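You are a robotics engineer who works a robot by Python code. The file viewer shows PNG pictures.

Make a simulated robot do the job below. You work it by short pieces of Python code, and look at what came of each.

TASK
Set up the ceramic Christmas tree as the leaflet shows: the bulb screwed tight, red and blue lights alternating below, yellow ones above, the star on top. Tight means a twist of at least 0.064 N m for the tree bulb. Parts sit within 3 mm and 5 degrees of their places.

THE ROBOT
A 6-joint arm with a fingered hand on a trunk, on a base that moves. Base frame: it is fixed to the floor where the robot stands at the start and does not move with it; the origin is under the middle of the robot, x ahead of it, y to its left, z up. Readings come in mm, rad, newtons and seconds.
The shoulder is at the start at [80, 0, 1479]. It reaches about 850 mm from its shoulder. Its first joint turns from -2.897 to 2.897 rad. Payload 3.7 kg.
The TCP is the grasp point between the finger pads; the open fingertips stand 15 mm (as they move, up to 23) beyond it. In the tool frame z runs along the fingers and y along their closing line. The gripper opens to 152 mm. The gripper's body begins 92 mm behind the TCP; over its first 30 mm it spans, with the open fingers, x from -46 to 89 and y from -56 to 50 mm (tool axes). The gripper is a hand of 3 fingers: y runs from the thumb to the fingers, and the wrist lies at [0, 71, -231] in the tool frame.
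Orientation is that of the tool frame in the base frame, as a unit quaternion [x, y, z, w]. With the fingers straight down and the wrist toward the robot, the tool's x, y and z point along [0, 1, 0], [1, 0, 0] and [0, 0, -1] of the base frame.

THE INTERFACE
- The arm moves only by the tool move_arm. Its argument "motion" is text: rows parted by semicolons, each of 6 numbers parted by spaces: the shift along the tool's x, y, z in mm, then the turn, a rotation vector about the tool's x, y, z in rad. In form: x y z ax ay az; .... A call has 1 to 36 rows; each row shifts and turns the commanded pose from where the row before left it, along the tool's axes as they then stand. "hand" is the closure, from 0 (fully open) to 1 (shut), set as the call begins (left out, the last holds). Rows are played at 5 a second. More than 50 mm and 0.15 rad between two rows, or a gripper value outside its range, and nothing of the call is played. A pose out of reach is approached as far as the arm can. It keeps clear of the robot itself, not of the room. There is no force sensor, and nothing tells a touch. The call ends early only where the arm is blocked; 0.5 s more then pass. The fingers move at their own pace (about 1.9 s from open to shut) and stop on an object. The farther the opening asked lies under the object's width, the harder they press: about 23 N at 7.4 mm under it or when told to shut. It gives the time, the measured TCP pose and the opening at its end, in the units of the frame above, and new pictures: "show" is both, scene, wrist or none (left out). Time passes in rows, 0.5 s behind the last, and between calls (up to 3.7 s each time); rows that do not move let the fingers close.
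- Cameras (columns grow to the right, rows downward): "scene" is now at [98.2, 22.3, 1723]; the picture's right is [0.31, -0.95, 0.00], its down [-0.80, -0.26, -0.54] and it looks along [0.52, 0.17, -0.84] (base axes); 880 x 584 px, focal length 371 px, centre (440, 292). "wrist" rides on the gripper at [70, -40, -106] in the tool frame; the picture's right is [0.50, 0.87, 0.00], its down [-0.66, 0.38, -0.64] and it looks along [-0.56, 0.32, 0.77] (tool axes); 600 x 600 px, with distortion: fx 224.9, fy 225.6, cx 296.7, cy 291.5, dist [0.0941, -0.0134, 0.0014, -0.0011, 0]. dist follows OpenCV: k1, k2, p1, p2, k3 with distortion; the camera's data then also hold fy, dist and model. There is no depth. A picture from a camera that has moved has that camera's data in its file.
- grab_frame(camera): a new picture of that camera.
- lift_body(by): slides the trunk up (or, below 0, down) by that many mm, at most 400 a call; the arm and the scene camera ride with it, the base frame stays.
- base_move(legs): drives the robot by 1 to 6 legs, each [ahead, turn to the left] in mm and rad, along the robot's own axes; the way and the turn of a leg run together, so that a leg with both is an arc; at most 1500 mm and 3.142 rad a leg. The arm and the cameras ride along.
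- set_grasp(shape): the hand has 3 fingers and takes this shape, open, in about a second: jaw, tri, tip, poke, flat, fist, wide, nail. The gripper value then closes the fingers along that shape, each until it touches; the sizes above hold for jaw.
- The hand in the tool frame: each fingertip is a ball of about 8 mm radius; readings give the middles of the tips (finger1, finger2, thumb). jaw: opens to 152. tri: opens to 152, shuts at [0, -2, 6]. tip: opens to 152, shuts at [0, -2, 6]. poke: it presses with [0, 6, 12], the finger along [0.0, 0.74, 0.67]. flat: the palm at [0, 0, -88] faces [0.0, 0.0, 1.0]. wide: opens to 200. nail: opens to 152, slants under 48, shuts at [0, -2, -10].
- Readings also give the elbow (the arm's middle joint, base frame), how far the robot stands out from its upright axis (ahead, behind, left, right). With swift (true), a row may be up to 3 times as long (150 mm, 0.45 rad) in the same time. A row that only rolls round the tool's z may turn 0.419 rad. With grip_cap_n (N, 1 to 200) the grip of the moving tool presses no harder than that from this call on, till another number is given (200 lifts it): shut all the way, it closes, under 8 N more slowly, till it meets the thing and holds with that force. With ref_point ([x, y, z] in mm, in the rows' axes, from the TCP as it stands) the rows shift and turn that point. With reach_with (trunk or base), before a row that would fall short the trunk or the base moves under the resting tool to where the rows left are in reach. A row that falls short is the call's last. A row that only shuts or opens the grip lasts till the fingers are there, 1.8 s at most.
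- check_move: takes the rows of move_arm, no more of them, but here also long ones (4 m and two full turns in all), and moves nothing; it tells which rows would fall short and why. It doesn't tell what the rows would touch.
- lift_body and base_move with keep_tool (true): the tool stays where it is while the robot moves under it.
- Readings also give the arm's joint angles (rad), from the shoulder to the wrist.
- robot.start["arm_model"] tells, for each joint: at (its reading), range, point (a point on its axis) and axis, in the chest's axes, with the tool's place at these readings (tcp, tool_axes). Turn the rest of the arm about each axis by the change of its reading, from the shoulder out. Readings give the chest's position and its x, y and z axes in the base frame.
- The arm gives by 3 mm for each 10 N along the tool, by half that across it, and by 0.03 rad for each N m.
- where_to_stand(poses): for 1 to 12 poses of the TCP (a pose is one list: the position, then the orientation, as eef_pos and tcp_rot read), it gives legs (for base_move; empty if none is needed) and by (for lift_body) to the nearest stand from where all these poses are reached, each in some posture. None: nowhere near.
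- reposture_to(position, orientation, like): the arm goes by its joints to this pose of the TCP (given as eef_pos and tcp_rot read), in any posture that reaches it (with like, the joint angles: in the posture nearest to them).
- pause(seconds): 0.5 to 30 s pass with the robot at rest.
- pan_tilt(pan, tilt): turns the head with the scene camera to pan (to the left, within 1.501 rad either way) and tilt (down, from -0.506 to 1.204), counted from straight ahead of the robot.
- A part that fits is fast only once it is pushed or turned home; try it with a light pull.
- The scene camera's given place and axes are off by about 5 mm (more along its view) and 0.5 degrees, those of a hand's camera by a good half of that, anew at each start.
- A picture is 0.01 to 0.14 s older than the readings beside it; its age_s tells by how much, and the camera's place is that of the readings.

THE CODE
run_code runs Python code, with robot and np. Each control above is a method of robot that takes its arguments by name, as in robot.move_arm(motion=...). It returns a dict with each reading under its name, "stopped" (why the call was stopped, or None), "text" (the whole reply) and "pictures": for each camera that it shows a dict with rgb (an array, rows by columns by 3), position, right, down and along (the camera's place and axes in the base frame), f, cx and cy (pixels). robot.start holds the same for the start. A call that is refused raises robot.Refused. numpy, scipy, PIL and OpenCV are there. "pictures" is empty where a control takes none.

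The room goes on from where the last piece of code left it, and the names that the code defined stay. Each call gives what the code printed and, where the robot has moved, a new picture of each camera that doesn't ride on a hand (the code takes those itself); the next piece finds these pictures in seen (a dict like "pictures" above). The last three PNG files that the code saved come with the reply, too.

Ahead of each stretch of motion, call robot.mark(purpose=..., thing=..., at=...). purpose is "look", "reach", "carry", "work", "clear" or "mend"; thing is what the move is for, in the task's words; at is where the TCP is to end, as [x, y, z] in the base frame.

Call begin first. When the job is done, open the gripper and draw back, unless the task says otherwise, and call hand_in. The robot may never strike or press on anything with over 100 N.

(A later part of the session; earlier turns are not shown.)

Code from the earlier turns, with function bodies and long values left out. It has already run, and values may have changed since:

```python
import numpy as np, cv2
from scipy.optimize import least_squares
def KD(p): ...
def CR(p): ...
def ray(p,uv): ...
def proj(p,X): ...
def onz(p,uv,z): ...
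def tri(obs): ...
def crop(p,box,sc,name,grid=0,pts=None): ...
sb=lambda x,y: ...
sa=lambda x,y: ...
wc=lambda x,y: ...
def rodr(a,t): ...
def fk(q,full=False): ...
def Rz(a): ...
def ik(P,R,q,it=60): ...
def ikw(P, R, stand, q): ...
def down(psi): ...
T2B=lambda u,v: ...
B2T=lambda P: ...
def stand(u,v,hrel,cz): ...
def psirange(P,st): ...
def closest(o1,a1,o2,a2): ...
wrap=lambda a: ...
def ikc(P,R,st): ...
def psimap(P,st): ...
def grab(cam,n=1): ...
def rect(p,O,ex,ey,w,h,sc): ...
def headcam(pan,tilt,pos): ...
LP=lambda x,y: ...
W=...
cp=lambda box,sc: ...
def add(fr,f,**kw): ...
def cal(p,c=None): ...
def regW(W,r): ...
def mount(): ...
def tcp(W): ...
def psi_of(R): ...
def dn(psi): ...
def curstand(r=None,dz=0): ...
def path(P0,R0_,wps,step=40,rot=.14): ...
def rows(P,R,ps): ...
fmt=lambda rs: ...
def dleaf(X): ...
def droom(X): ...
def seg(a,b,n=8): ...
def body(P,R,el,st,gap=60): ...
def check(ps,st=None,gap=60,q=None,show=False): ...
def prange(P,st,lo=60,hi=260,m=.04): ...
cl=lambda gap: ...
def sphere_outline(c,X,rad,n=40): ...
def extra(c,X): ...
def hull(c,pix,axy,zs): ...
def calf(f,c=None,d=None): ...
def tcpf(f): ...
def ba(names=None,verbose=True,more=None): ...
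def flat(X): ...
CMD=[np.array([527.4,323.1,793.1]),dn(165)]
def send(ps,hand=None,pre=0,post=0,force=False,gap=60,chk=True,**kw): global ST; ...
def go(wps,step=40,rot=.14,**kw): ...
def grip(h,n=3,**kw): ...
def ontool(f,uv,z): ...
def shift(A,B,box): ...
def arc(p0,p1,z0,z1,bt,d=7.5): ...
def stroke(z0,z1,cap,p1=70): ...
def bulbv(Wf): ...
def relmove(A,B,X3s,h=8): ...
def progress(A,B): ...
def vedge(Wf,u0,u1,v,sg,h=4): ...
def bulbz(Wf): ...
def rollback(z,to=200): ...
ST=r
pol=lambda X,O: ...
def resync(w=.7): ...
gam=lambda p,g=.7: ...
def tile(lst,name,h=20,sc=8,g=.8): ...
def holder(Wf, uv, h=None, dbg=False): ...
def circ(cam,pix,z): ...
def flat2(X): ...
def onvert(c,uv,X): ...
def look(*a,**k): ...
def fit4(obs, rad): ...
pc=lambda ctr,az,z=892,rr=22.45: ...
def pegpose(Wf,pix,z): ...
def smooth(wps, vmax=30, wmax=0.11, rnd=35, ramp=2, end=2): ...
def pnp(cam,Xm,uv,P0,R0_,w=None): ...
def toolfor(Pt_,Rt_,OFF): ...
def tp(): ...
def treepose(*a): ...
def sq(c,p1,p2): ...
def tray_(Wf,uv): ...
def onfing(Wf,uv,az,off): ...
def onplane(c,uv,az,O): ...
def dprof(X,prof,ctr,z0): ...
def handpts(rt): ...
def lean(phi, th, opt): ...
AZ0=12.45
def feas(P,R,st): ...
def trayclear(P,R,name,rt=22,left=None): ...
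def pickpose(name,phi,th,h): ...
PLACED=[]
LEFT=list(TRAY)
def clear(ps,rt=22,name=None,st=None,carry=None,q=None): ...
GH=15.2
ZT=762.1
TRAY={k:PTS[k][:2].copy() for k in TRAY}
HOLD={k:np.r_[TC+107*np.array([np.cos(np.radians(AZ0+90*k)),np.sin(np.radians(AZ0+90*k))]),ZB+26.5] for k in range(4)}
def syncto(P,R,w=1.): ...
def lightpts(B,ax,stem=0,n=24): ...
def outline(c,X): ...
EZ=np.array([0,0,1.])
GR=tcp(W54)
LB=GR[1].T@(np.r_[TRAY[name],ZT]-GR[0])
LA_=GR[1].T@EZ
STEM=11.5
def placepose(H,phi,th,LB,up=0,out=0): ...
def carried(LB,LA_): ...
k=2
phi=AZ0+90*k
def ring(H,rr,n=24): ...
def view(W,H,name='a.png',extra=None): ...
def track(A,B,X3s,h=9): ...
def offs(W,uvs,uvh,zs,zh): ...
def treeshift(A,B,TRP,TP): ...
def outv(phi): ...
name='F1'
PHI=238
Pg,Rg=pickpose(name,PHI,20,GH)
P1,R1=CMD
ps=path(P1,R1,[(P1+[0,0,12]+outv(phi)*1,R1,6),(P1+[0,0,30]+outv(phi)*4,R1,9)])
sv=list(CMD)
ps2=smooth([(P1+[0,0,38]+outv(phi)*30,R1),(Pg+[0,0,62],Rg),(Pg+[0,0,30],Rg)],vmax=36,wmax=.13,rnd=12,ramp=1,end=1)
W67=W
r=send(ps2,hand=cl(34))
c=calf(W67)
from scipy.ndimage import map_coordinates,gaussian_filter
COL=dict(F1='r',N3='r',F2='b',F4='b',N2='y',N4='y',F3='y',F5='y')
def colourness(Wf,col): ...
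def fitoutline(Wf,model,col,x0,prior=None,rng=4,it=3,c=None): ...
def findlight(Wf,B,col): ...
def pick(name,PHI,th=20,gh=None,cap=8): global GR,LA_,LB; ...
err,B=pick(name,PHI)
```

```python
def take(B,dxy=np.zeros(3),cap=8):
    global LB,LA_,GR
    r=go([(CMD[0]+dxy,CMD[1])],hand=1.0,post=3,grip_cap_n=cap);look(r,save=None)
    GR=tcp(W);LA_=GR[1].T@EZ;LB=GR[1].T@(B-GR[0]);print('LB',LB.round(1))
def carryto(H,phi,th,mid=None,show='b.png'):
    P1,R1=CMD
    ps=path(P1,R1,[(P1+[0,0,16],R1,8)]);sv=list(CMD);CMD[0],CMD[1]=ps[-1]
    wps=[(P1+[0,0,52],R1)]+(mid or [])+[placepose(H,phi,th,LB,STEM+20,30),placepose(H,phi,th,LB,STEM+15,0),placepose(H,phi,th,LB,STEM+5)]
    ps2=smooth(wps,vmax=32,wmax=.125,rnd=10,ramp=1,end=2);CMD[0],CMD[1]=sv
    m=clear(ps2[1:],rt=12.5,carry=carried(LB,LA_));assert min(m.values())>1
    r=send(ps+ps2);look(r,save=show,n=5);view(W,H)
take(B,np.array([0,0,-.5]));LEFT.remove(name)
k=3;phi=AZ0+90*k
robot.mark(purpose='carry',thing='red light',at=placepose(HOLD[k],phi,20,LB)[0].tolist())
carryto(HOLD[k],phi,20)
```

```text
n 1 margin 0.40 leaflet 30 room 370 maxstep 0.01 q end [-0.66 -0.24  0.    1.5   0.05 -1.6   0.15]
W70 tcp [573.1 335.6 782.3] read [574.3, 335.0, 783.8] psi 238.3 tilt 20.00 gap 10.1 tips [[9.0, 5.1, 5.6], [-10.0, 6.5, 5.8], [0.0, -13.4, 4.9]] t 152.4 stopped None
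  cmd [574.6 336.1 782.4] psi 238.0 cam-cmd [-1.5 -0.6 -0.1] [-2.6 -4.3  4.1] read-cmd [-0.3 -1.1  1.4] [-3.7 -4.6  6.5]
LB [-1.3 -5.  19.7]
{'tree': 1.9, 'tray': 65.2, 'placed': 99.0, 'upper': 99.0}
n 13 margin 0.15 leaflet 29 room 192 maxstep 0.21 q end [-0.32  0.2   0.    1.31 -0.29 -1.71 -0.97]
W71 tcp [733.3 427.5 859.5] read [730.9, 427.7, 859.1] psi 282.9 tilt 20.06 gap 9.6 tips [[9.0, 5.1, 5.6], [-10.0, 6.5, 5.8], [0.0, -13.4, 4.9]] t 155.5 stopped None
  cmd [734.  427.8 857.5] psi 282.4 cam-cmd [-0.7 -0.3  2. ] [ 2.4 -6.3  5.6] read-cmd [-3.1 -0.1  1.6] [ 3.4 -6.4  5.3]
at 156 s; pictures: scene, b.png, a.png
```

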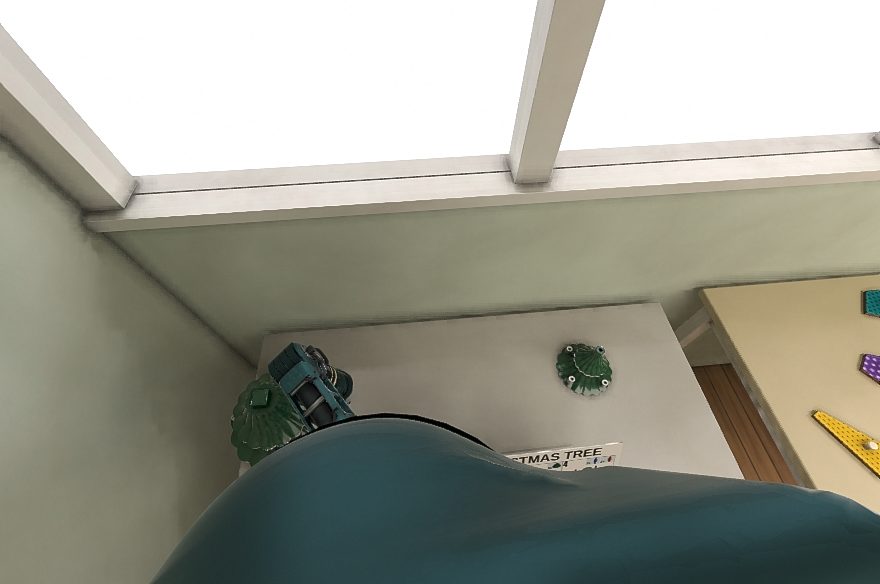

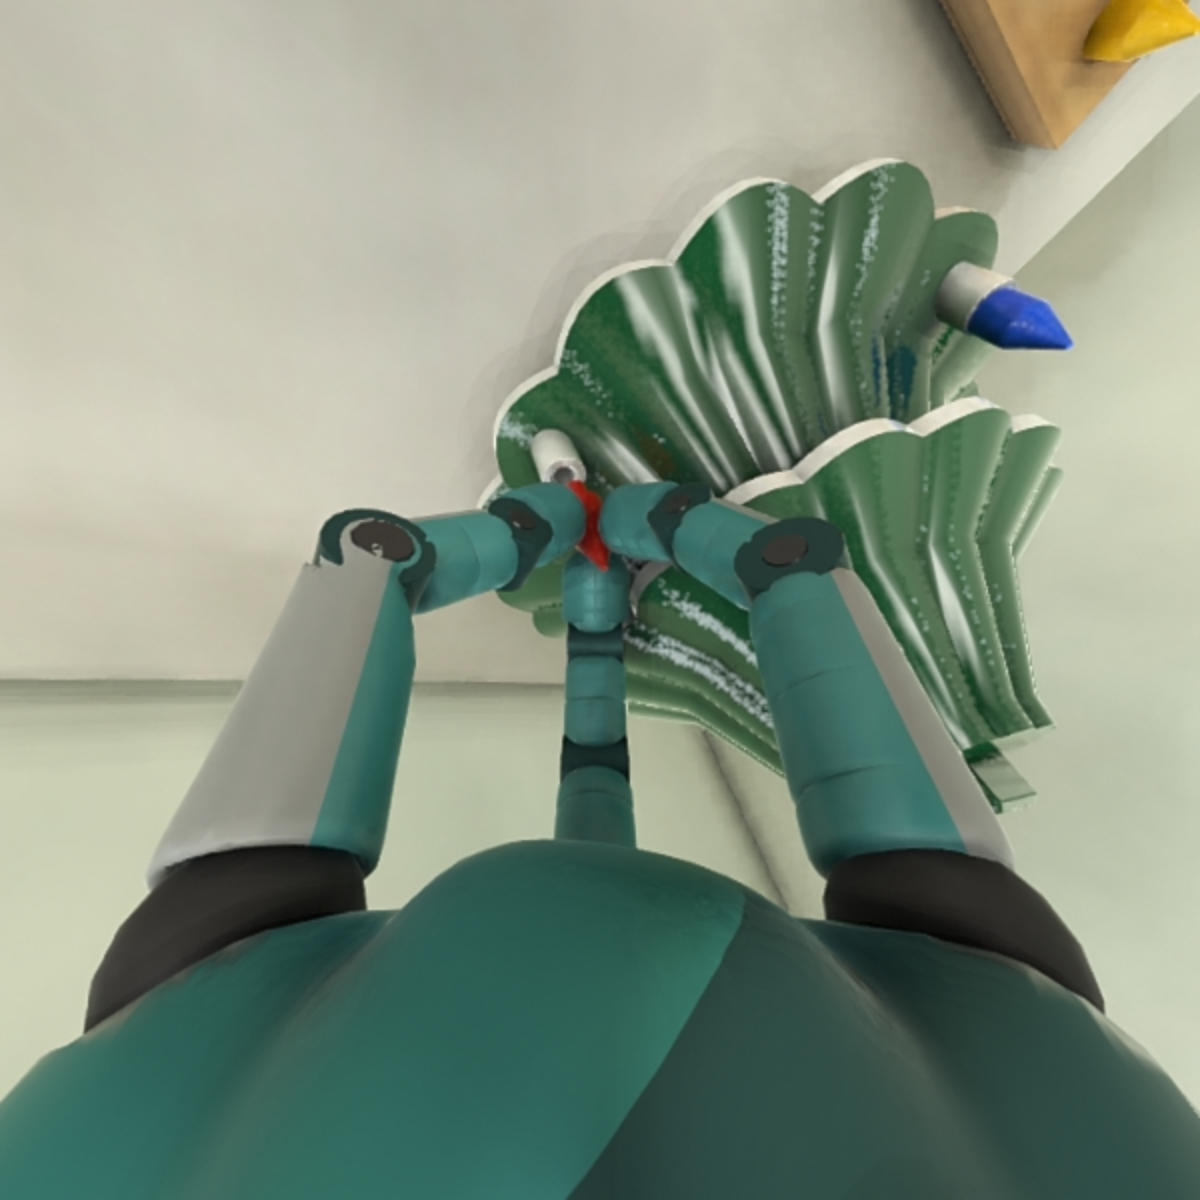

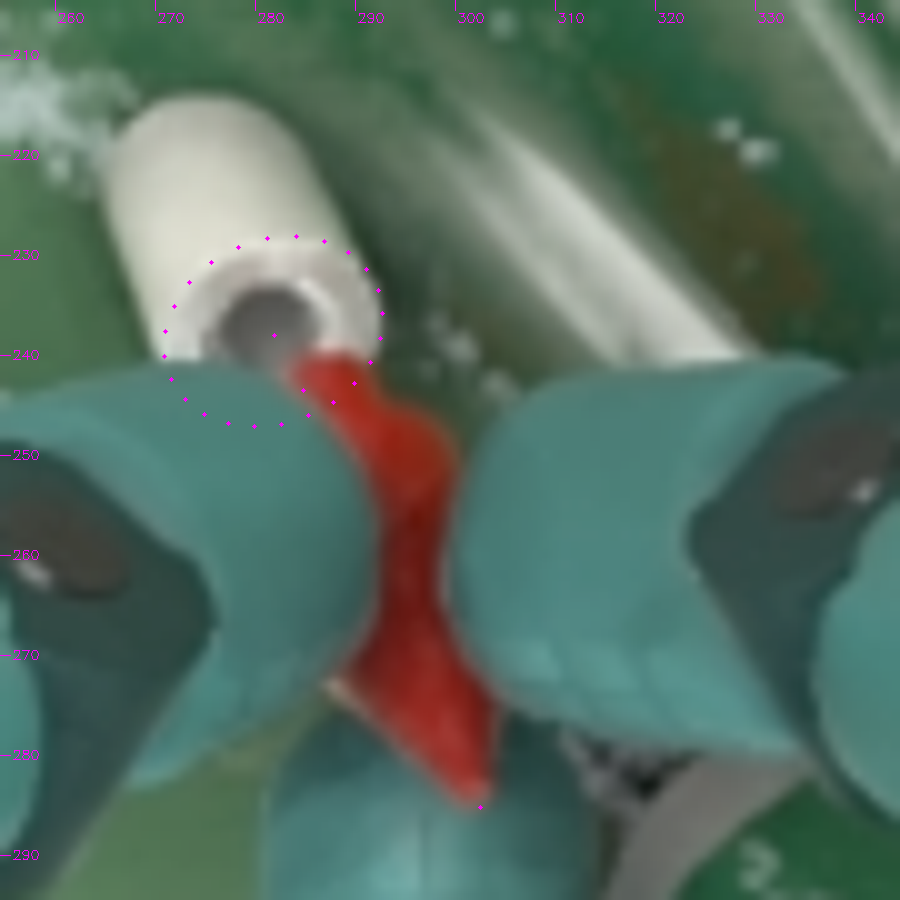

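```python
P,R=tcp(W);zs=(P+R@(LB-LA_*STEM))[2]
d=offs(W,(287.0,242.8),(281.7,238.3),zs,HOLD[3][2]);print(zs,d, P, CMD[0])
Ps,Rs=placepose(HOLD[3],phi,20,LB);print(Ps)
robot.mark(purpose='carry',thing='red light',at=Ps.tolist())
P0=CMD[0].copy()
r=go([(P0+d+[0,0,-4],CMD[1],6),(P0+d+[0,0,-10.5],CMD[1],4)])
look(r,save=None,n=5);view(W,HOLD[3]);print(tcp(W)[0],CMD[0],ST['eef_pos'])
```

```text
827.7860684660152 [ 2.074 -0.678  0.   ] [733.269 427.508 859.514] [733.96  427.836 857.539]
[733.96  427.836 841.039]
n 3 margin 0.32 leaflet 95 room 194 maxstep 0.04 q end [-0.32  0.21  0.    1.25 -0.29 -1.66 -0.96]
W72 tcp [733.2 428.2 847.3] read [734.8, 427.5, 848.3] psi 282.9 tilt 20.02 gap 10.0 tips [[9.0, 5.1, 5.6], [-10.0, 6.5, 5.8], [0.0, -13.4, 4.9]] t 156.6 stopped None
  cmd [736.  427.2 847. ] psi 282.4 cam-cmd [-2.8  1.   0.3] [ 1.3 -4.2  5.7] read-cmd [-1.2  0.3  1.3] [ 1.2 -4.6  5.6]
[733.202 428.208 847.32 ] [736.035 427.158 847.039] [734.8, 427.5, 848.3]
at 157 s; pictures: scene, a.png
```

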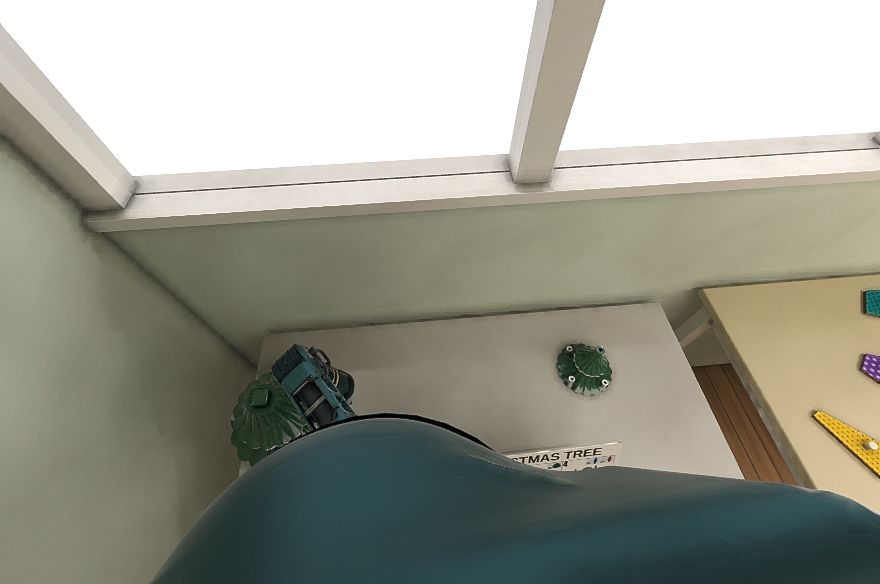

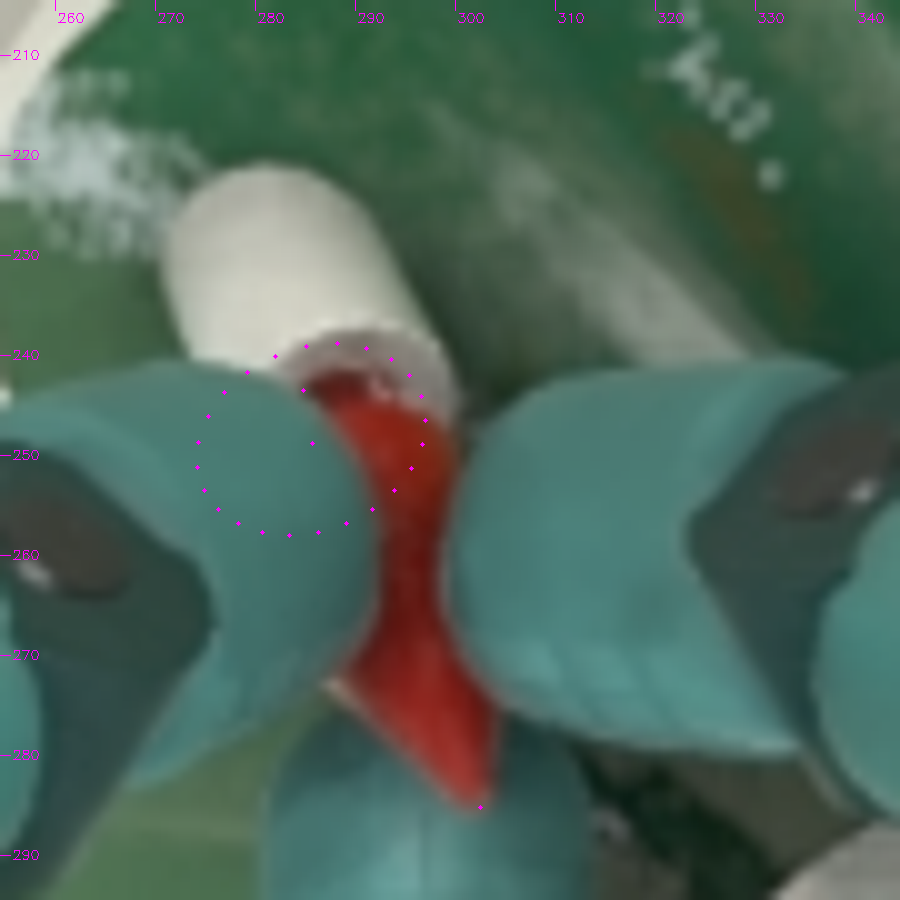

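```python
P0=CMD[0].copy()
r=go([(P0+[-.4,.2,-8.2],CMD[1],4.2)])
look(r,save=None,n=5);view(W,HOLD[3]);print(tcp(W)[0],CMD[0],ST['eef_pos'])
```

```text
n 2 margin 0.36 leaflet 95 room 197 maxstep 0.04 q end [-0.32  0.22  0.    1.21 -0.28 -1.63 -0.95]
W73 tcp [734.4 427.8 843.2] read [734.2, 428.0, 843.2] psi 283.0 tilt 20.17 gap 10.2 tips [[9.0, 5.1, 5.6], [-10.0, 6.5, 5.8], [-0.8, -12.0, 4.4]] t 157.3 stopped None
  cmd [735.6 427.4 838.8] psi 282.4 cam-cmd [-1.3  0.4  4.4] [ 4.4 -6.5  6.1] read-cmd [-1.4  0.6  4.4] [ 5.7 -6.1  5.4]
[734.364 427.795 843.211] [735.635 427.358 838.839] [734.2, 428.0, 843.2]
at 157 s; pictures: scene, a.png
```

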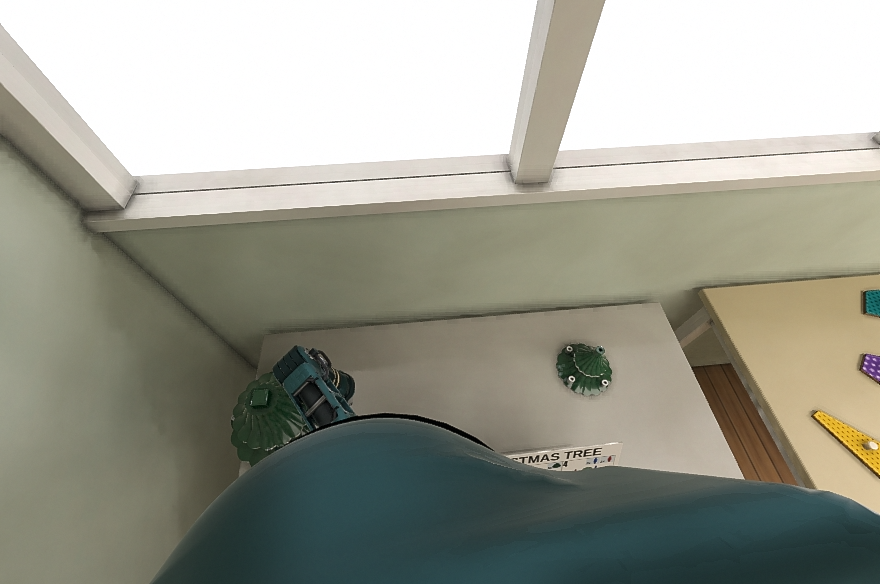

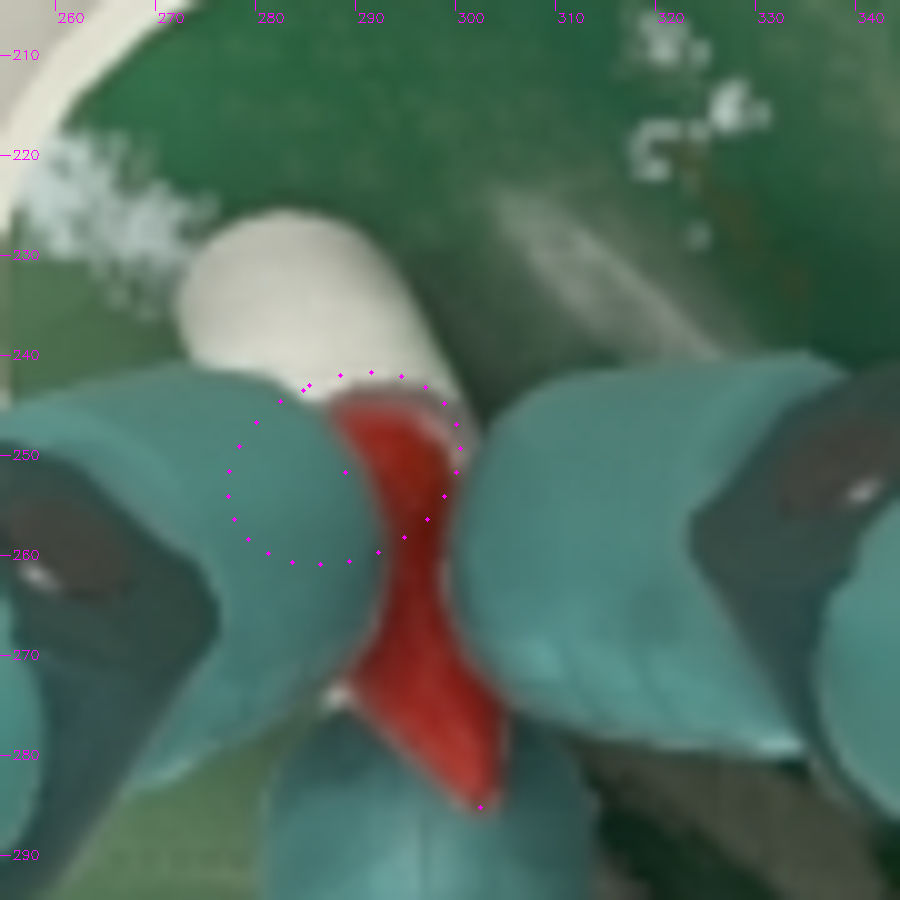

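```python
P0=CMD[0].copy()+[-.7,.3,2.6]
robot.mark(purpose='clear',thing='red light',at=(P0+[0,0,42]+5*outv(phi)).tolist())
r=go([(P0,CMD[1])],hand=cl(25),post=2,grip_cap_n=8)
look(r,save=None,n=5);view(W,HOLD[3],'a.png')
if ST['opening']>20 if 'opening' in ST else True:
    print([k_ for k_ in ST.keys()])
```

```text
n 1 margin 0.37 leaflet 96 room 198 maxstep 0.02 q end [-0.32  0.22  0.    1.22 -0.28 -1.64 -0.95]
W74 tcp [734.5 428.  843.6] read [734.3, 428.1, 843.6] psi 282.9 tilt 20.09 gap 23.7 tips [[16.7, 10.2, 5.6], [-16.3, 9.2, 6.0], [-0.6, -19.2, 5.0]] t 158.3 stopped None
  cmd [734.9 427.7 841.4] psi 282.4 cam-cmd [-0.4  0.4  2.1] [ 2.9 -6.3  5. ] read-cmd [-0.6  0.4  2.2] [ 3.8 -6.3  5.5]
['stopped', 'text', 'time', 'eef_pos', 'tcp_rot', 'finger_gap', 'shape', 'fingertips', 'joint angles', 'elbow', "joints allow a turn about the tool's z of", 'trunk travel left (down, up)', 'robot x, y, heading', 'stands out', 'chest position', 'chest axes', 'head pan, tilt', 'pictures']
at 158 s; pictures: scene, a.png
```

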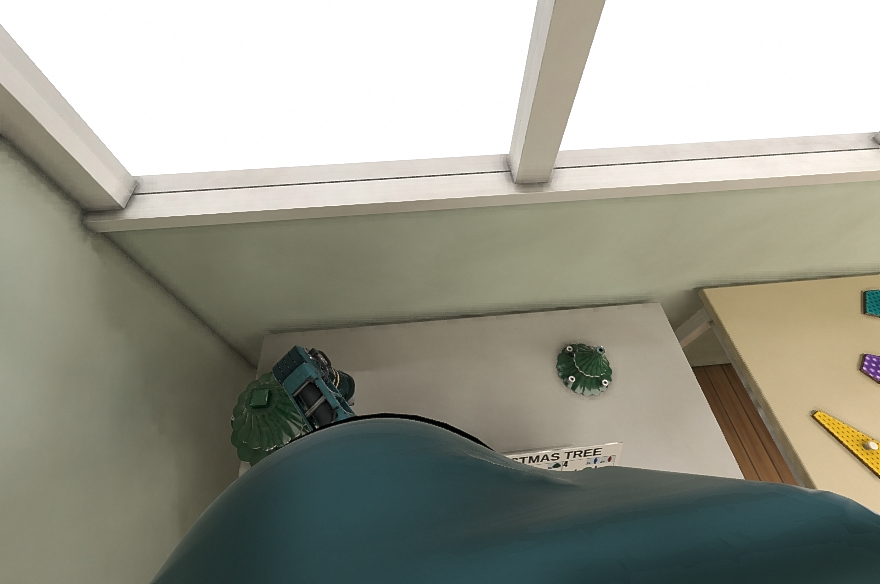

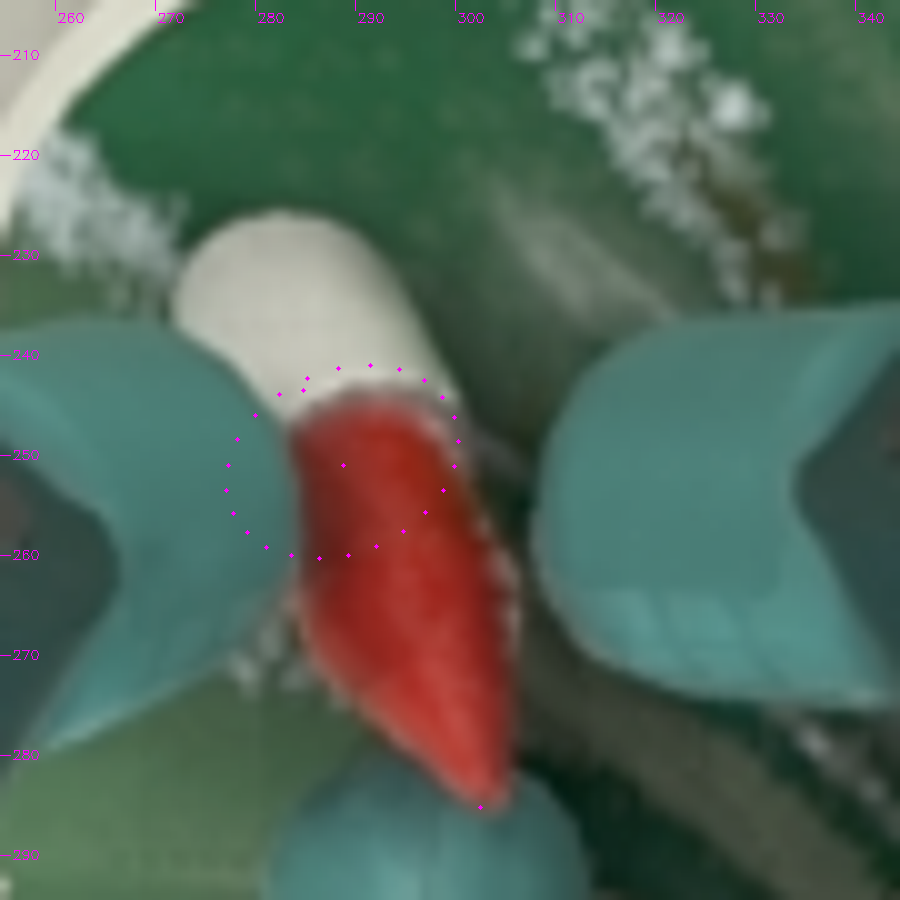

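```python
PLACED.append(HOLD[3].copy())
LBn=np.array([0,-5.0,20.])
print(ST['chest position'],ST['trunk travel left (down, up)'])
for dz in (0,-60,-90,-120,-150):
    st=curstand(dz=dz);print('dz',dz)
    for kk,ph in((0,12.45),(1,102.45)):
        for up in(0,45):
            P,R=placepose(HOLD[kk],ph,20,LBn,up);print('  hold',kk,up,feas(P,R,st))
    for nm,phs in(('F4',(300,320,340,0,20,55)),('N3',(100,120,140,160,180,200))):
        for ph in phs:
            P,R=pickpose(nm,ph,20,GH);print('  ',nm,ph,feas(P,R,st),trayclear(P,R,nm,rt=23,left=LEFT))
```

```text
[422.2, 110.2, 1476.4] [-840.0, 0.0]
dz 0
  hold 0 0 None
  hold 0 45 None
  hold 1 0 None
  hold 1 45 None
   F4 300 [(np.float64(0.5), [-0.2, -1.5, -0.7], 109, 247)] 0.1
   F4 320 [(np.float64(0.59), [-0.3, -1.4, -1.0], 110, 243)] 9.4
   F4 340 [(np.float64(0.71), [-0.4, -1.3, -1.3], 112, 234)] 5.5
   F4 0 [(np.float64(0.83), [-0.4, -1.2, -1.6], 114, 230)] 3.6
   F4 20 [(np.float64(0.95), [-0.3, -1.1, -2.0], 116, 224)] -1.9
   F4 55 [(np.float64(0.39), [-0.2, -0.9, -2.6], 119, 197)] 6.9
   N3 100 [(np.float64(0.11), [0.1, -0.9, 2.9], 109, 227)] -7.6
   N3 120 [(np.float64(0.5), [0.2, -1.0, 2.5], 110, 205)] 0.0
   N3 140 [(np.float64(0.86), [0.3, -1.1, 2.1], 110, 195)] 9.4
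   N3 160 [(np.float64(0.84), [0.4, -1.2, 1.8], 109, 199)] 5.6
   N3 180 [(np.float64(0.72), [0.4, -1.3, 1.5], 107, 215)] 3.7
   N3 200 [(np.float64(0.6), [0.3, -1.4, 1.1], 105, 243)] 6.3
dz -60
  hold 0 0 None
  hold 0 45 [(np.float64(0.31), [-0.3, -1.0, -2.4], 227, 69)]
  hold 1 0 None
  hold 1 45 None
   F4 300 [(np.float64(0.24), [-0.2, -1.8, -0.7], 70, 247)] 0.1
   F4 320 [(np.float64(0.34), [-0.3, -1.7, -1.1], 69, 243)] 9.4
   F4 340 [(np.float64(0.46), [-0.3, -1.5, -1.4], 68, 234)] 5.5
   F4 0 [(np.float64(0.58), [-0.3, -1.4, -1.7], 67, 230)] 3.6
   F4 20 [(np.float64(0.7), [-0.3, -1.3, -2.1], 67, 224)] -1.9
   F4 55 [(np.float64(0.34), [-0.2, -1.2, -2.7], 68, 197)] 6.9
   N3 100 [(np.float64(0.09), [0.1, -1.2, 2.9], 82, 227)] -7.6
   N3 120 [(np.float64(0.44), [0.2, -1.2, 2.6], 82, 205)] 0.0
   N3 140 [(np.float64(0.71), [0.3, -1.3, 2.2], 83, 195)] 9.4
   N3 160 [(np.float64(0.61), [0.3, -1.4, 1.9], 84, 199)] 5.6
   N3 180 [(np.float64(0.49), [0.3, -1.5, 1.6], 84, 215)] 3.7
   N3 200 [(np.float64(0.37), [0.3, -1.6, 1.2], 84, 243)] 6.3
dz -90
  hold 0 0 None
  hold 0 45 [(np.float64(0.57), [-0.2, -1.2, -2.4], 169, 69)]
  hold 1 0 None
  hold 1 45 [(np.float64(0.5), [0.2, -1.2, 2.5], 207, 41)]
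   F4 300 [(np.float64(0.13), [-0.2, -1.9, -0.7], 55, 247)] 0.1
   F4 320 [(np.float64(0.23), [-0.3, -1.8, -1.1], 54, 243)] 9.4
   F4 340 [(np.float64(0.35), [-0.3, -1.7, -1.4], 52, 234)] 5.5
   F4 0 [(np.float64(0.47), [-0.3, -1.5, -1.8], 51, 230)] 3.6
   F4 20 [(np.float64(0.58), [-0.3, -1.4, -2.1], 51, 224)] -1.9
   F4 55 [(np.float64(0.32), [-0.2, -1.3, -2.7], 51, 197)] 6.9
   N3 100 [(np.float64(0.08), [0.1, -1.3, 2.9], 67, 227)] -7.6
   N3 120 [(np.float64(0.42), [0.2, -1.3, 2.6], 68, 205)] 0.0
   N3 140 [(np.float64(0.6), [0.3, -1.4, 2.2], 68, 195)] 9.4
   N3 160 [(np.float64(0.5), [0.3, -1.5, 1.9], 69, 199)] 5.6
   N3 180 [(np.float64(0.38), [0.3, -1.6, 1.6], 70, 215)] 3.7
   N3 200 [(np.float64(0.26), [0.3, -1.7, 1.3], 71, 243)] 6.3
dz -120
  hold 0 0 [(np.float64(0.53), [-0.2, -1.1, -2.4], 155, 74)]
  hold 0 45 [(np.float64(0.54), [-0.2, -1.4, -2.5], 138, 69)]
  hold 1 0 [(np.float64(0.34), [0.2, -1.0, 2.5], 199, 41)]
  hold 1 45 [(np.float64(0.47), [0.2, -1.3, 2.5], 172, 41)]
   F4 300 [(np.float64(0.02), [-0.2, -2.0, -0.8], 40, 247)] 0.1
   F4 320 [(np.float64(0.12), [-0.3, -1.9, -1.1], 39, 243)] 9.4
   F4 340 [(np.float64(0.24), [-0.4, -1.8, -1.5], 37, 234)] 5.5
   F4 0 [(np.float64(0.36), [-0.3, -1.6, -1.8], 36, 230)] 3.6
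   F4 20 [(np.float64(0.47), [-0.3, -1.5, -2.1], 36, 224)] -1.9
   F4 55 [(np.float64(0.3), [-0.1, -1.4, -2.7], 36, 197)] 6.9
   N3 100 [(np.float64(0.07), [0.1, -1.4, 2.9], 52, 227)] -7.6
   N3 120 [(np.float64(0.4), [0.2, -1.4, 2.6], 52, 205)] 0.0
   N3 140 [(np.float64(0.49), [0.3, -1.5, 2.3], 53, 195)] 9.4
   N3 160 [(np.float64(0.39), [0.3, -1.6, 2.0], 54, 199)] 5.6
   N3 180 [(np.float64(0.28), [0.4, -1.7, 1.6], 55, 215)] 3.7
   N3 200 [(np.float64(0.16), [0.3, -1.9, 1.3], 56, 243)] 6.3
dz -150
  hold 0 0 [(np.float64(0.56), [-0.2, -1.3, -2.4], 118, 74)]
  hold 0 45 [(np.float64(0.52), [-0.2, -1.5, -2.5], 115, 69)]
  hold 1 0 [(np.float64(0.48), [0.2, -1.2, 2.5], 153, 41)]
  hold 1 45 [(np.float64(0.44), [0.2, -1.4, 2.6], 148, 41)]
   F4 300 [] 0.1
   F4 320 [(np.float64(0.01), [-0.3, -2.0, -1.2], 22, 243)] 9.4
   F4 340 [(np.float64(0.14), [-0.4, -1.9, -1.5], 21, 234)] 5.5
   F4 0 [(np.float64(0.26), [-0.3, -1.8, -1.8], 20, 230)] 3.6
   F4 20 [(np.float64(0.37), [-0.3, -1.6, -2.2], 20, 224)] -1.9
   F4 55 [(np.float64(0.28), [-0.1, -1.5, -2.7], 21, 197)] 6.9
   N3 100 [(np.float64(0.06), [0.1, -1.5, 2.9], 36, 227)] -7.6
   N3 120 [(np.float64(0.38), [0.2, -1.6, 2.6], 36, 205)] 0.0
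   N3 140 [(np.float64(0.38), [0.3, -1.6, 2.3], 37, 195)] 9.4
   N3 160 [(np.float64(0.28), [0.3, -1.7, 2.0], 38, 199)] 5.6
   N3 180 [(np.float64(0.17), [0.4, -1.8, 1.7], 39, 215)] 3.7
   N3 200 [(np.float64(0.05), [0.4, -2.0, 1.3], 40, 243)] 6.3
at 158 s; pictures: none, as the robot has not moved
```

```python
P0,R0=CMD[0].copy(),CMD[1].copy()
ps=path(P0,R0,[(P0+[0,0,12]+outv(phi),R0,12),(P0+[0,0,32]+4*outv(phi),R0,20)])
sv=list(CMD);CMD[0],CMD[1]=ps[-1]
name='F4';PHI=330
Ph,Rh=pickpose(name,PHI,20,GH+30)
wps=[(P0+[-10,-12,52],R0),(np.array([640,425,885.]),lean(305,20,0)),(Ph+[8,-4,35],lean(PHI-3,20,0)),(Ph,Rh)]
ps2=smooth(wps,vmax=36,wmax=.12,rnd=25,ramp=1,end=2);CMD[0],CMD[1]=sv
m=clear(ps2,rt=22,name=name);check(ps+ps2)
# the carry to the back holder, checked ahead
for up,out in((120+STEM+20,10),(120+STEM+20,0)):
    P,R=placepose(HOLD[0],12.45,20,LBn,up,out);print(P,feas(P,R,curstand()))
assert min(m.values())>3
robot.mark(purpose='clear',thing='red light',at=ps[-1][0].tolist())
send(ps)
robot.mark(purpose='reach',thing='blue light',at=Ph.tolist())
r=send(ps2,hand=cl(28));look(r,save='b.png',n=5)
B=np.r_[TRAY[name],ZT];d=findlight(W,B,COL[name])
crop(gam(W,.9),(215,175,350,320),6,'a.png',grid=10,pts=outline(calf(W),lightpts(B+d,EZ)))
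```

```text
{'tree': 13.5, 'tray': 23.7, 'placed': 27.9, 'upper': 99.0}
n 14 margin 0.16 leaflet 71 room 191 maxstep 0.10 q end [-0.87  0.11  0.    1.26 -0.33 -1.49 -1.2 ]
[828.04  560.286 992.804] [(np.float64(0.55), [-0.2, -1.3, -2.4], 255, 25)]
[818.275 558.13  992.804] [(np.float64(0.55), [-0.2, -1.3, -2.4], 239, 34)]
n 4 margin 0.24 leaflet 93 room 191 maxstep 0.05 q end [-0.31  0.19  0.    1.39 -0.29 -1.77 -1.  ]
n 10 margin 0.16 leaflet 71 room 198 maxstep 0.10 q end [-0.86  0.11  0.    1.26 -0.33 -1.49 -1.2 ]
W75 tcp [542.4 469.7 813.8] read [541.9, 469.0, 812.4] psi 330.2 tilt 19.79 gap 27.5 tips [[19.0, 11.3, 5.6], [-19.4, 11.4, 6.5], [0.1, -21.6, 5.6]] t 161.9 stopped None
  cmd [544.  469.8 812.9] psi 330.0 cam-cmd [-1.6 -0.1  0.8] [-4.7 -1.5  4.3] read-cmd [-2.1 -0.8 -0.5] [-4.5 -1.   6. ]
light off [-0.17  1.7 ] 0.23 52
at 162 s; pictures: scene, b.png, a.png
```

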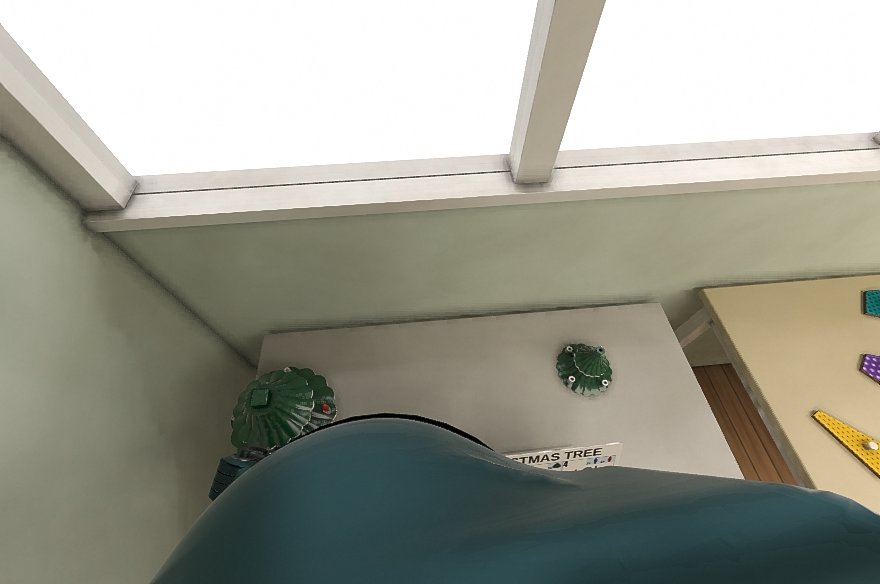

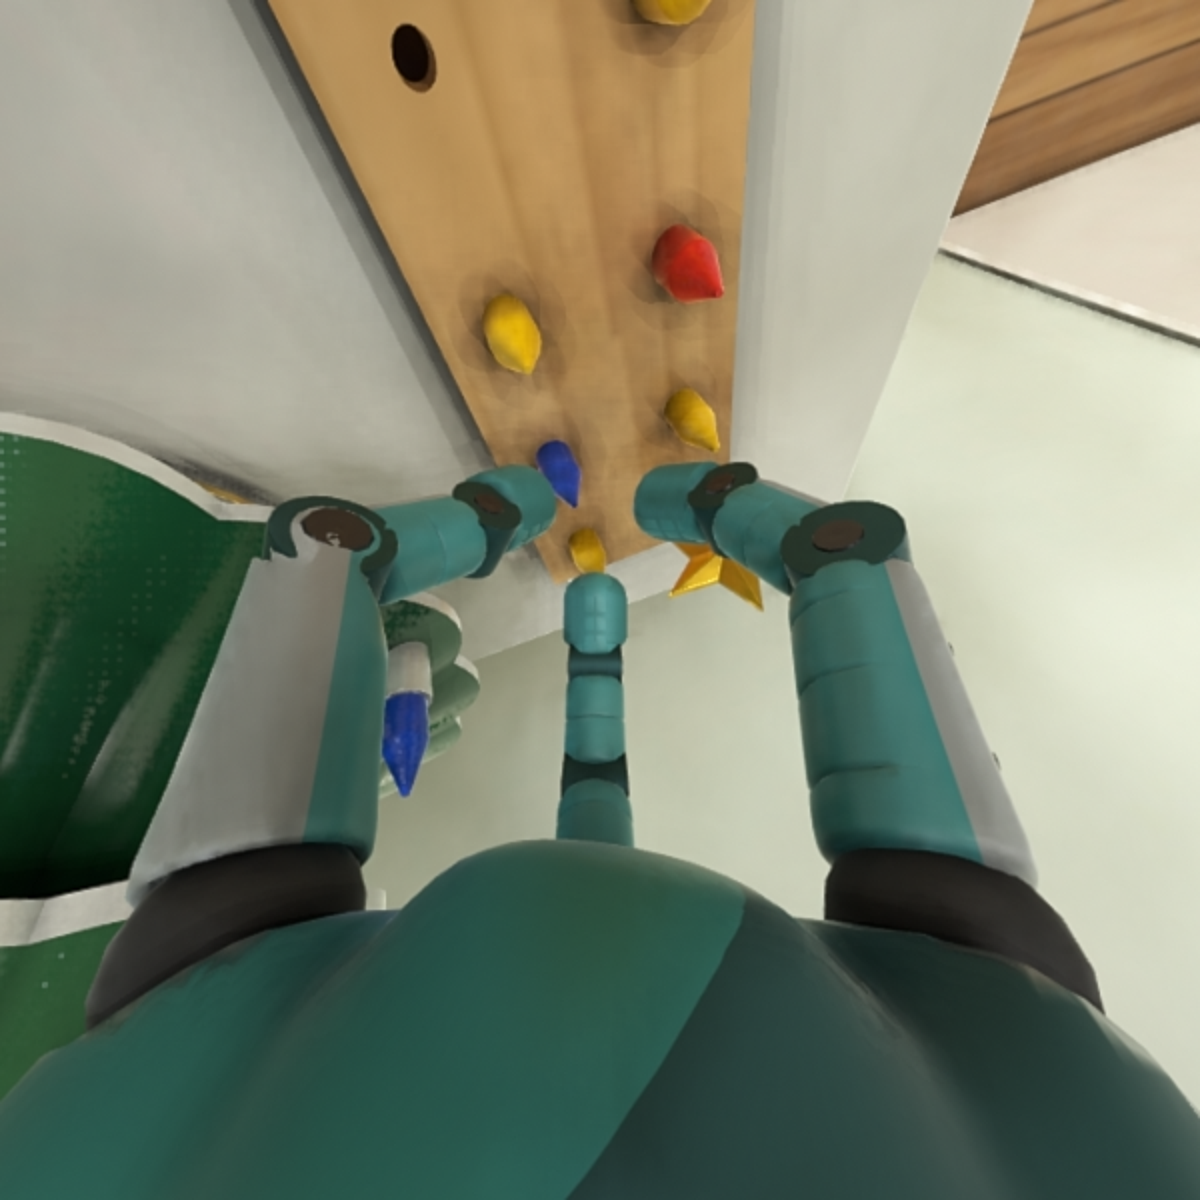

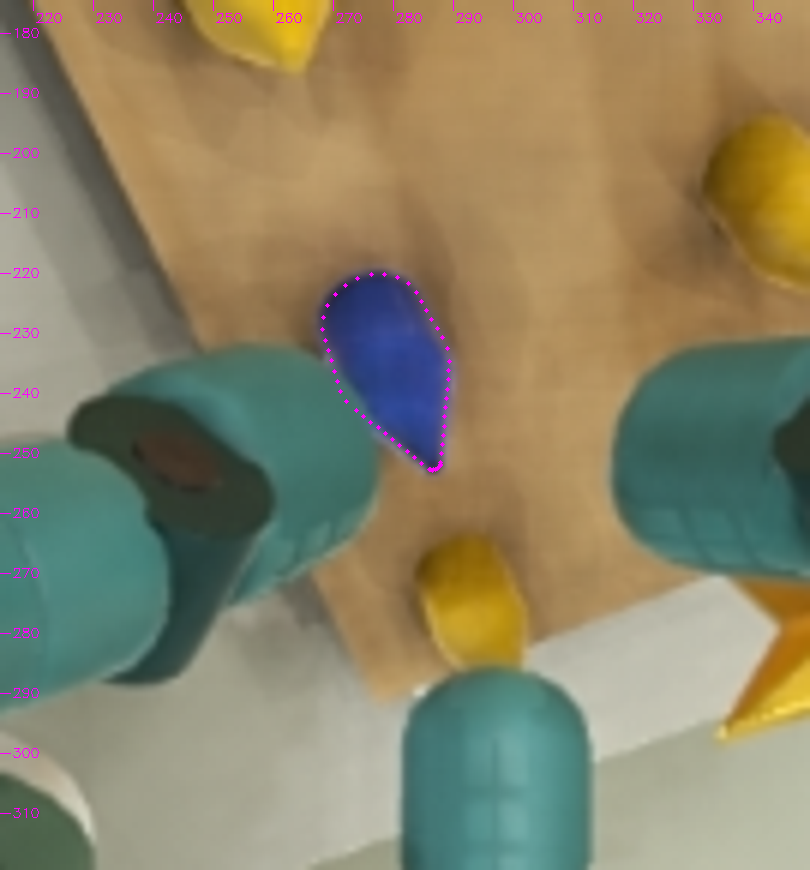

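```python
robot.mark(purpose='reach',thing='blue light',at=pickpose(name,PHI,20,GH)[0].tolist())
err,B=pick(name,PHI)
```

```text
light off [-0.17  1.7 ] 0.23 52
{'tree': 9.4, 'tray': 8.1, 'placed': 27.8, 'upper': 99.0}
n 4 margin 0.55 leaflet 111 room 232 maxstep 0.06 q end [-0.87  0.15  0.    1.08 -0.34 -1.36 -1.15]
W76 tcp [543.6 472.3 782.2] read [544.0, 470.1, 782.2] psi 330.3 tilt 20.08 gap 27.4 tips [[19.0, 11.3, 5.6], [-19.4, 11.4, 6.5], [0.1, -21.6, 5.6]] t 163.3 stopped None
  cmd [544.  469.8 782.9] psi 330.0 cam-cmd [-0.4  2.5 -0.7] [ 3.6 -0.5  3.7] read-cmd [ 0.   0.3 -0.7] [ 2.4 -1.1  3.2]
light off [-0.04  1.23] 0.26 67
centre error [ 0.4 -1.3  0.7]
at 163 s; pictures: scene, a.png
```

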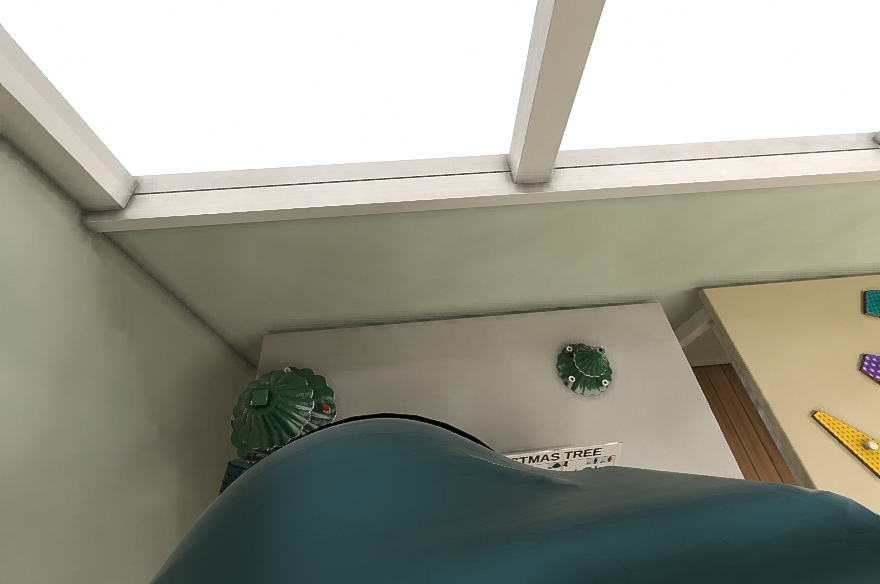

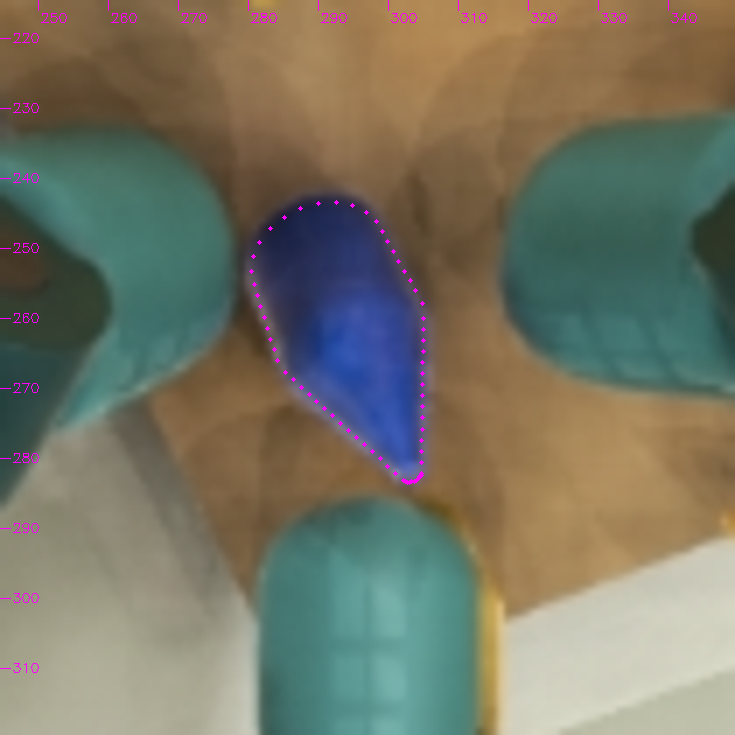

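```python
take(B,np.r_[err[:2]*.7,0])
crop(gam(W,.9),(245,215,350,320),7,'a.png',grid=10)
assert 8<ST['finger_gap']<13
LEFT.remove(name);k=0;phi=12.45
P1,R1=CMD[0].copy(),CMD[1].copy()
ps=path(P1,R1,[(P1+[0,0,16],R1,8)]);sv=list(CMD);CMD[0],CMD[1]=ps[-1]
Pe,Re=placepose(HOLD[k],phi,20,LB,120+STEM+18,2)
wps=[(P1+[0,0,60],R1),(np.array([610,455,930.]),lean(335,20,0)),(np.array([740,480,992.]),lean(355,20,0)),(Pe,Re)]
ps2=smooth(wps,vmax=38,wmax=.125,rnd=40,ramp=1,end=2);CMD[0],CMD[1]=sv
m=clear(ps2[1:],rt=12.5,carry=carried(LB,LA_));check(ps+ps2,gap=12,show=True)
```

```text
n 1 margin 0.65 leaflet 110 room 233 maxstep 0.01 q end [-0.86  0.15  0.    1.08 -0.34 -1.36 -1.15]
W77 tcp [543.8 469.9 783.6] read [543.7, 470.1, 782.4] psi 330.3 tilt 20.04 gap 7.3 tips [[9.9, 6.7, 7.0], [-11.2, 5.4, 6.4], [0.0, -12.2, 5.7]] t 164.8 stopped None
  cmd [544.2 469.  782.9] psi 330.0 cam-cmd [-0.5  0.9  0.6] [ 3.6 -1.2  4.3] read-cmd [-0.5  1.1 -0.5] [6.1 1.  3.9]
LB [-1. -5. 21.]
Traceback (most recent call last):
  File "code103", line 3, in <module>
    assert 8<ST['finger_gap']<13
           ^^^^^^^^^^^^^^^^^^^^^
AssertionError
at 165 s; pictures: scene, a.png
```

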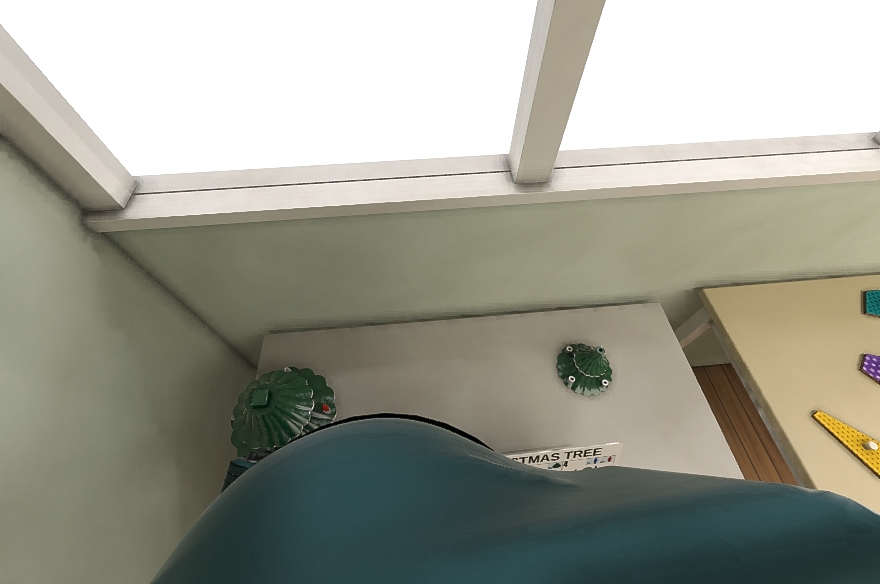

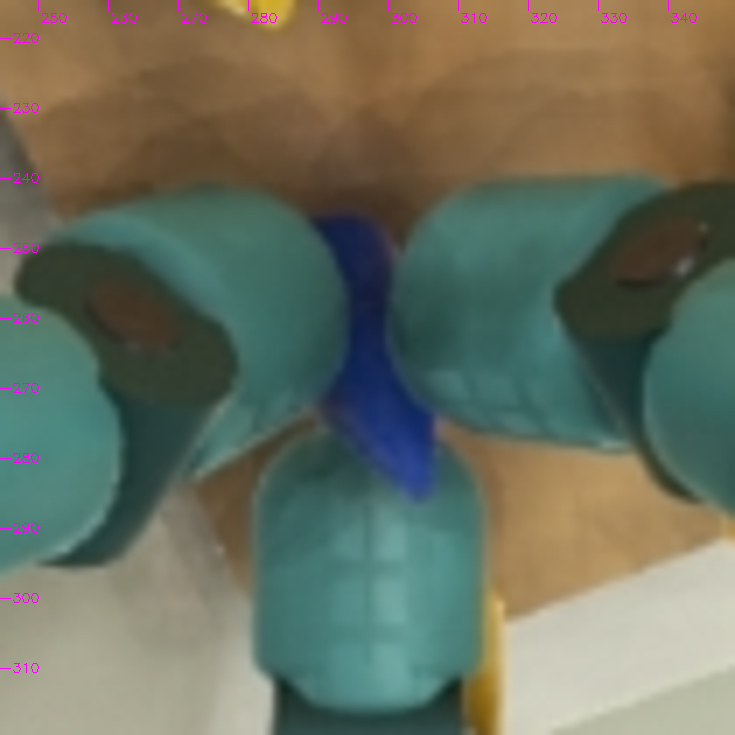

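```python
LB=np.array([-1.1,-5.0,20.3])
LEFT.remove(name);k=0;phi=12.45
P1,R1=CMD[0].copy(),CMD[1].copy()
ps=path(P1,R1,[(P1+[0,0,16],R1,8)]);sv=list(CMD);CMD[0],CMD[1]=ps[-1]
Pe,Re=placepose(HOLD[k],phi,20,LB,120+STEM+18,2)
wps=[(P1+[0,0,60],R1),(np.array([610,455,930.]),lean(335,20,0)),(np.array([740,480,992.]),lean(355,20,0)),(Pe,Re)]
ps2=smooth(wps,vmax=38,wmax=.125,rnd=40,ramp=1,end=2);CMD[0],CMD[1]=sv
m=clear(ps2[1:],rt=12.5,carry=carried(LB,LA_));check(ps+ps2,gap=12,show=True)
```

```text
{'tree': 26.0, 'tray': 48.4, 'placed': 43.3, 'upper': 99.0}
[544. 469. 791.] 330 [-0.86  0.13  0.    1.14 -0.34 -1.4  -1.17] 0.61 [ 508.  228. 1143.] 110
[544. 469. 799.] 330 [-0.86  0.12  0.    1.18 -0.33 -1.43 -1.18] 0.58 [ 507.  224. 1142.] 111
[544. 469. 817.] 330 [-0.86  0.1   0.    1.28 -0.33 -1.51 -1.2 ] 0.5 [ 506.  217. 1140.] 111
[554. 467. 849.] 331 [-0.83  0.08  0.    1.44 -0.34 -1.62 -1.29] 0.39 [ 506.  208. 1139.] 111
[571. 463. 879.] 332 [-0.78  0.07  0.    1.57 -0.34 -1.7  -1.4 ] 0.31 [ 508.  205. 1138.] 109
[593. 459. 907.] 334 [-0.71  0.08  0.    1.66 -0.35 -1.76 -1.53] 0.24 [ 513.  206. 1139.] 107
[619. 459. 930.] 337 [-0.64  0.11  0.    1.71 -0.36 -1.8  -1.67] 0.21 [ 522.  215. 1141.] 103
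[648. 462. 948.] 341 [-0.57  0.17  0.    1.7  -0.35 -1.8  -1.83] 0.21 [ 536.  229. 1146.] 100
[680. 468. 963.] 346 [-0.5   0.24  0.    1.66 -0.34 -1.77 -1.98] 0.23 [ 554.  246. 1153.] 102
[712. 475. 978.] 351 [-0.44  0.32  0.    1.6  -0.32 -1.75 -2.11] 0.26 [ 574.  263. 1163.] 109
[742. 488. 988.] 356 [-0.4   0.41  0.    1.49 -0.29 -1.7  -2.22] 0.31 [ 595.  282. 1178.] 124
[769. 508. 992.] 1 [-0.38  0.52  0.    1.32 -0.26 -1.61 -2.31] 0.4 [ 617.  304. 1197.] 150
[795. 533. 991.] 7 [-0.38  0.65  0.    1.08 -0.24 -1.48 -2.38] 0.53 [ 640.  330. 1225.] 187
[812. 549. 991.] 11 [-0.37  0.75  0.    0.88 -0.23 -1.37 -2.43] 0.57 [ 657.  348. 1251.] 220
[821. 558. 991.] 12 [-0.37  0.82  0.    0.75 -0.22 -1.29 -2.45] 0.55 [ 666.  359. 1268.] 241
n 15 margin 0.21 leaflet 100 room 33 maxstep 0.24 q end [-0.37  0.82  0.    0.75 -0.22 -1.29 -2.45]
at 165 s; pictures: none, as the robot has not moved
```

```python
stl=curstand(dz=-120)
print(clear([placepose(HOLD[k],phi,20,LB,u) for u in(30,15,0)],rt=12.5,st=stl,q=[-0.37,0.82,0,0.75,-0.22,-1.29,-2.45]))
robot.mark(purpose='carry',thing='blue light',at=placepose(HOLD[k],phi,20,LB)[0].tolist())
r=send(ps+ps2,gap=12);look(r,save=None,n=3)
c=calf(W);P,R=tcp(W)
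crop(gam(W,.8),(150,100,450,400),3,'b.png',grid=20,pts=proj(c,ring(HOLD[k],7.85)))
print(ST['chest position'])
```

```text
{'tree': 1.7, 'tray': 99.0, 'placed': 99.0, 'upper': 99.0}
{'tree': np.float64(1.6674622332100295), 'tray': 99, 'placed': 99, 'upper': 99}
n 15 margin 0.21 leaflet 100 room 33 maxstep 0.24 q end [-0.37  0.82  0.    0.75 -0.22 -1.29 -2.45]
W78 tcp [820.6 558.  992.2] read [820.8, 558.1, 992.4] psi 12.7 tilt 19.95 gap 7.3 tips [[9.0, 5.5, 6.3], [-11.2, 5.4, 6.4], [0.5, -11.3, 6.3]] t 168.3 stopped None
  cmd [820.6 557.5 991.1] psi 12.4 cam-cmd [0.  0.5 1.1] [4.5 0.1 2.6] read-cmd [0.2 0.6 1.3] [5.1 1.9 0.5]
[422.0, 110.2, 1476.4]
at 168 s; pictures: scene, b.png
```

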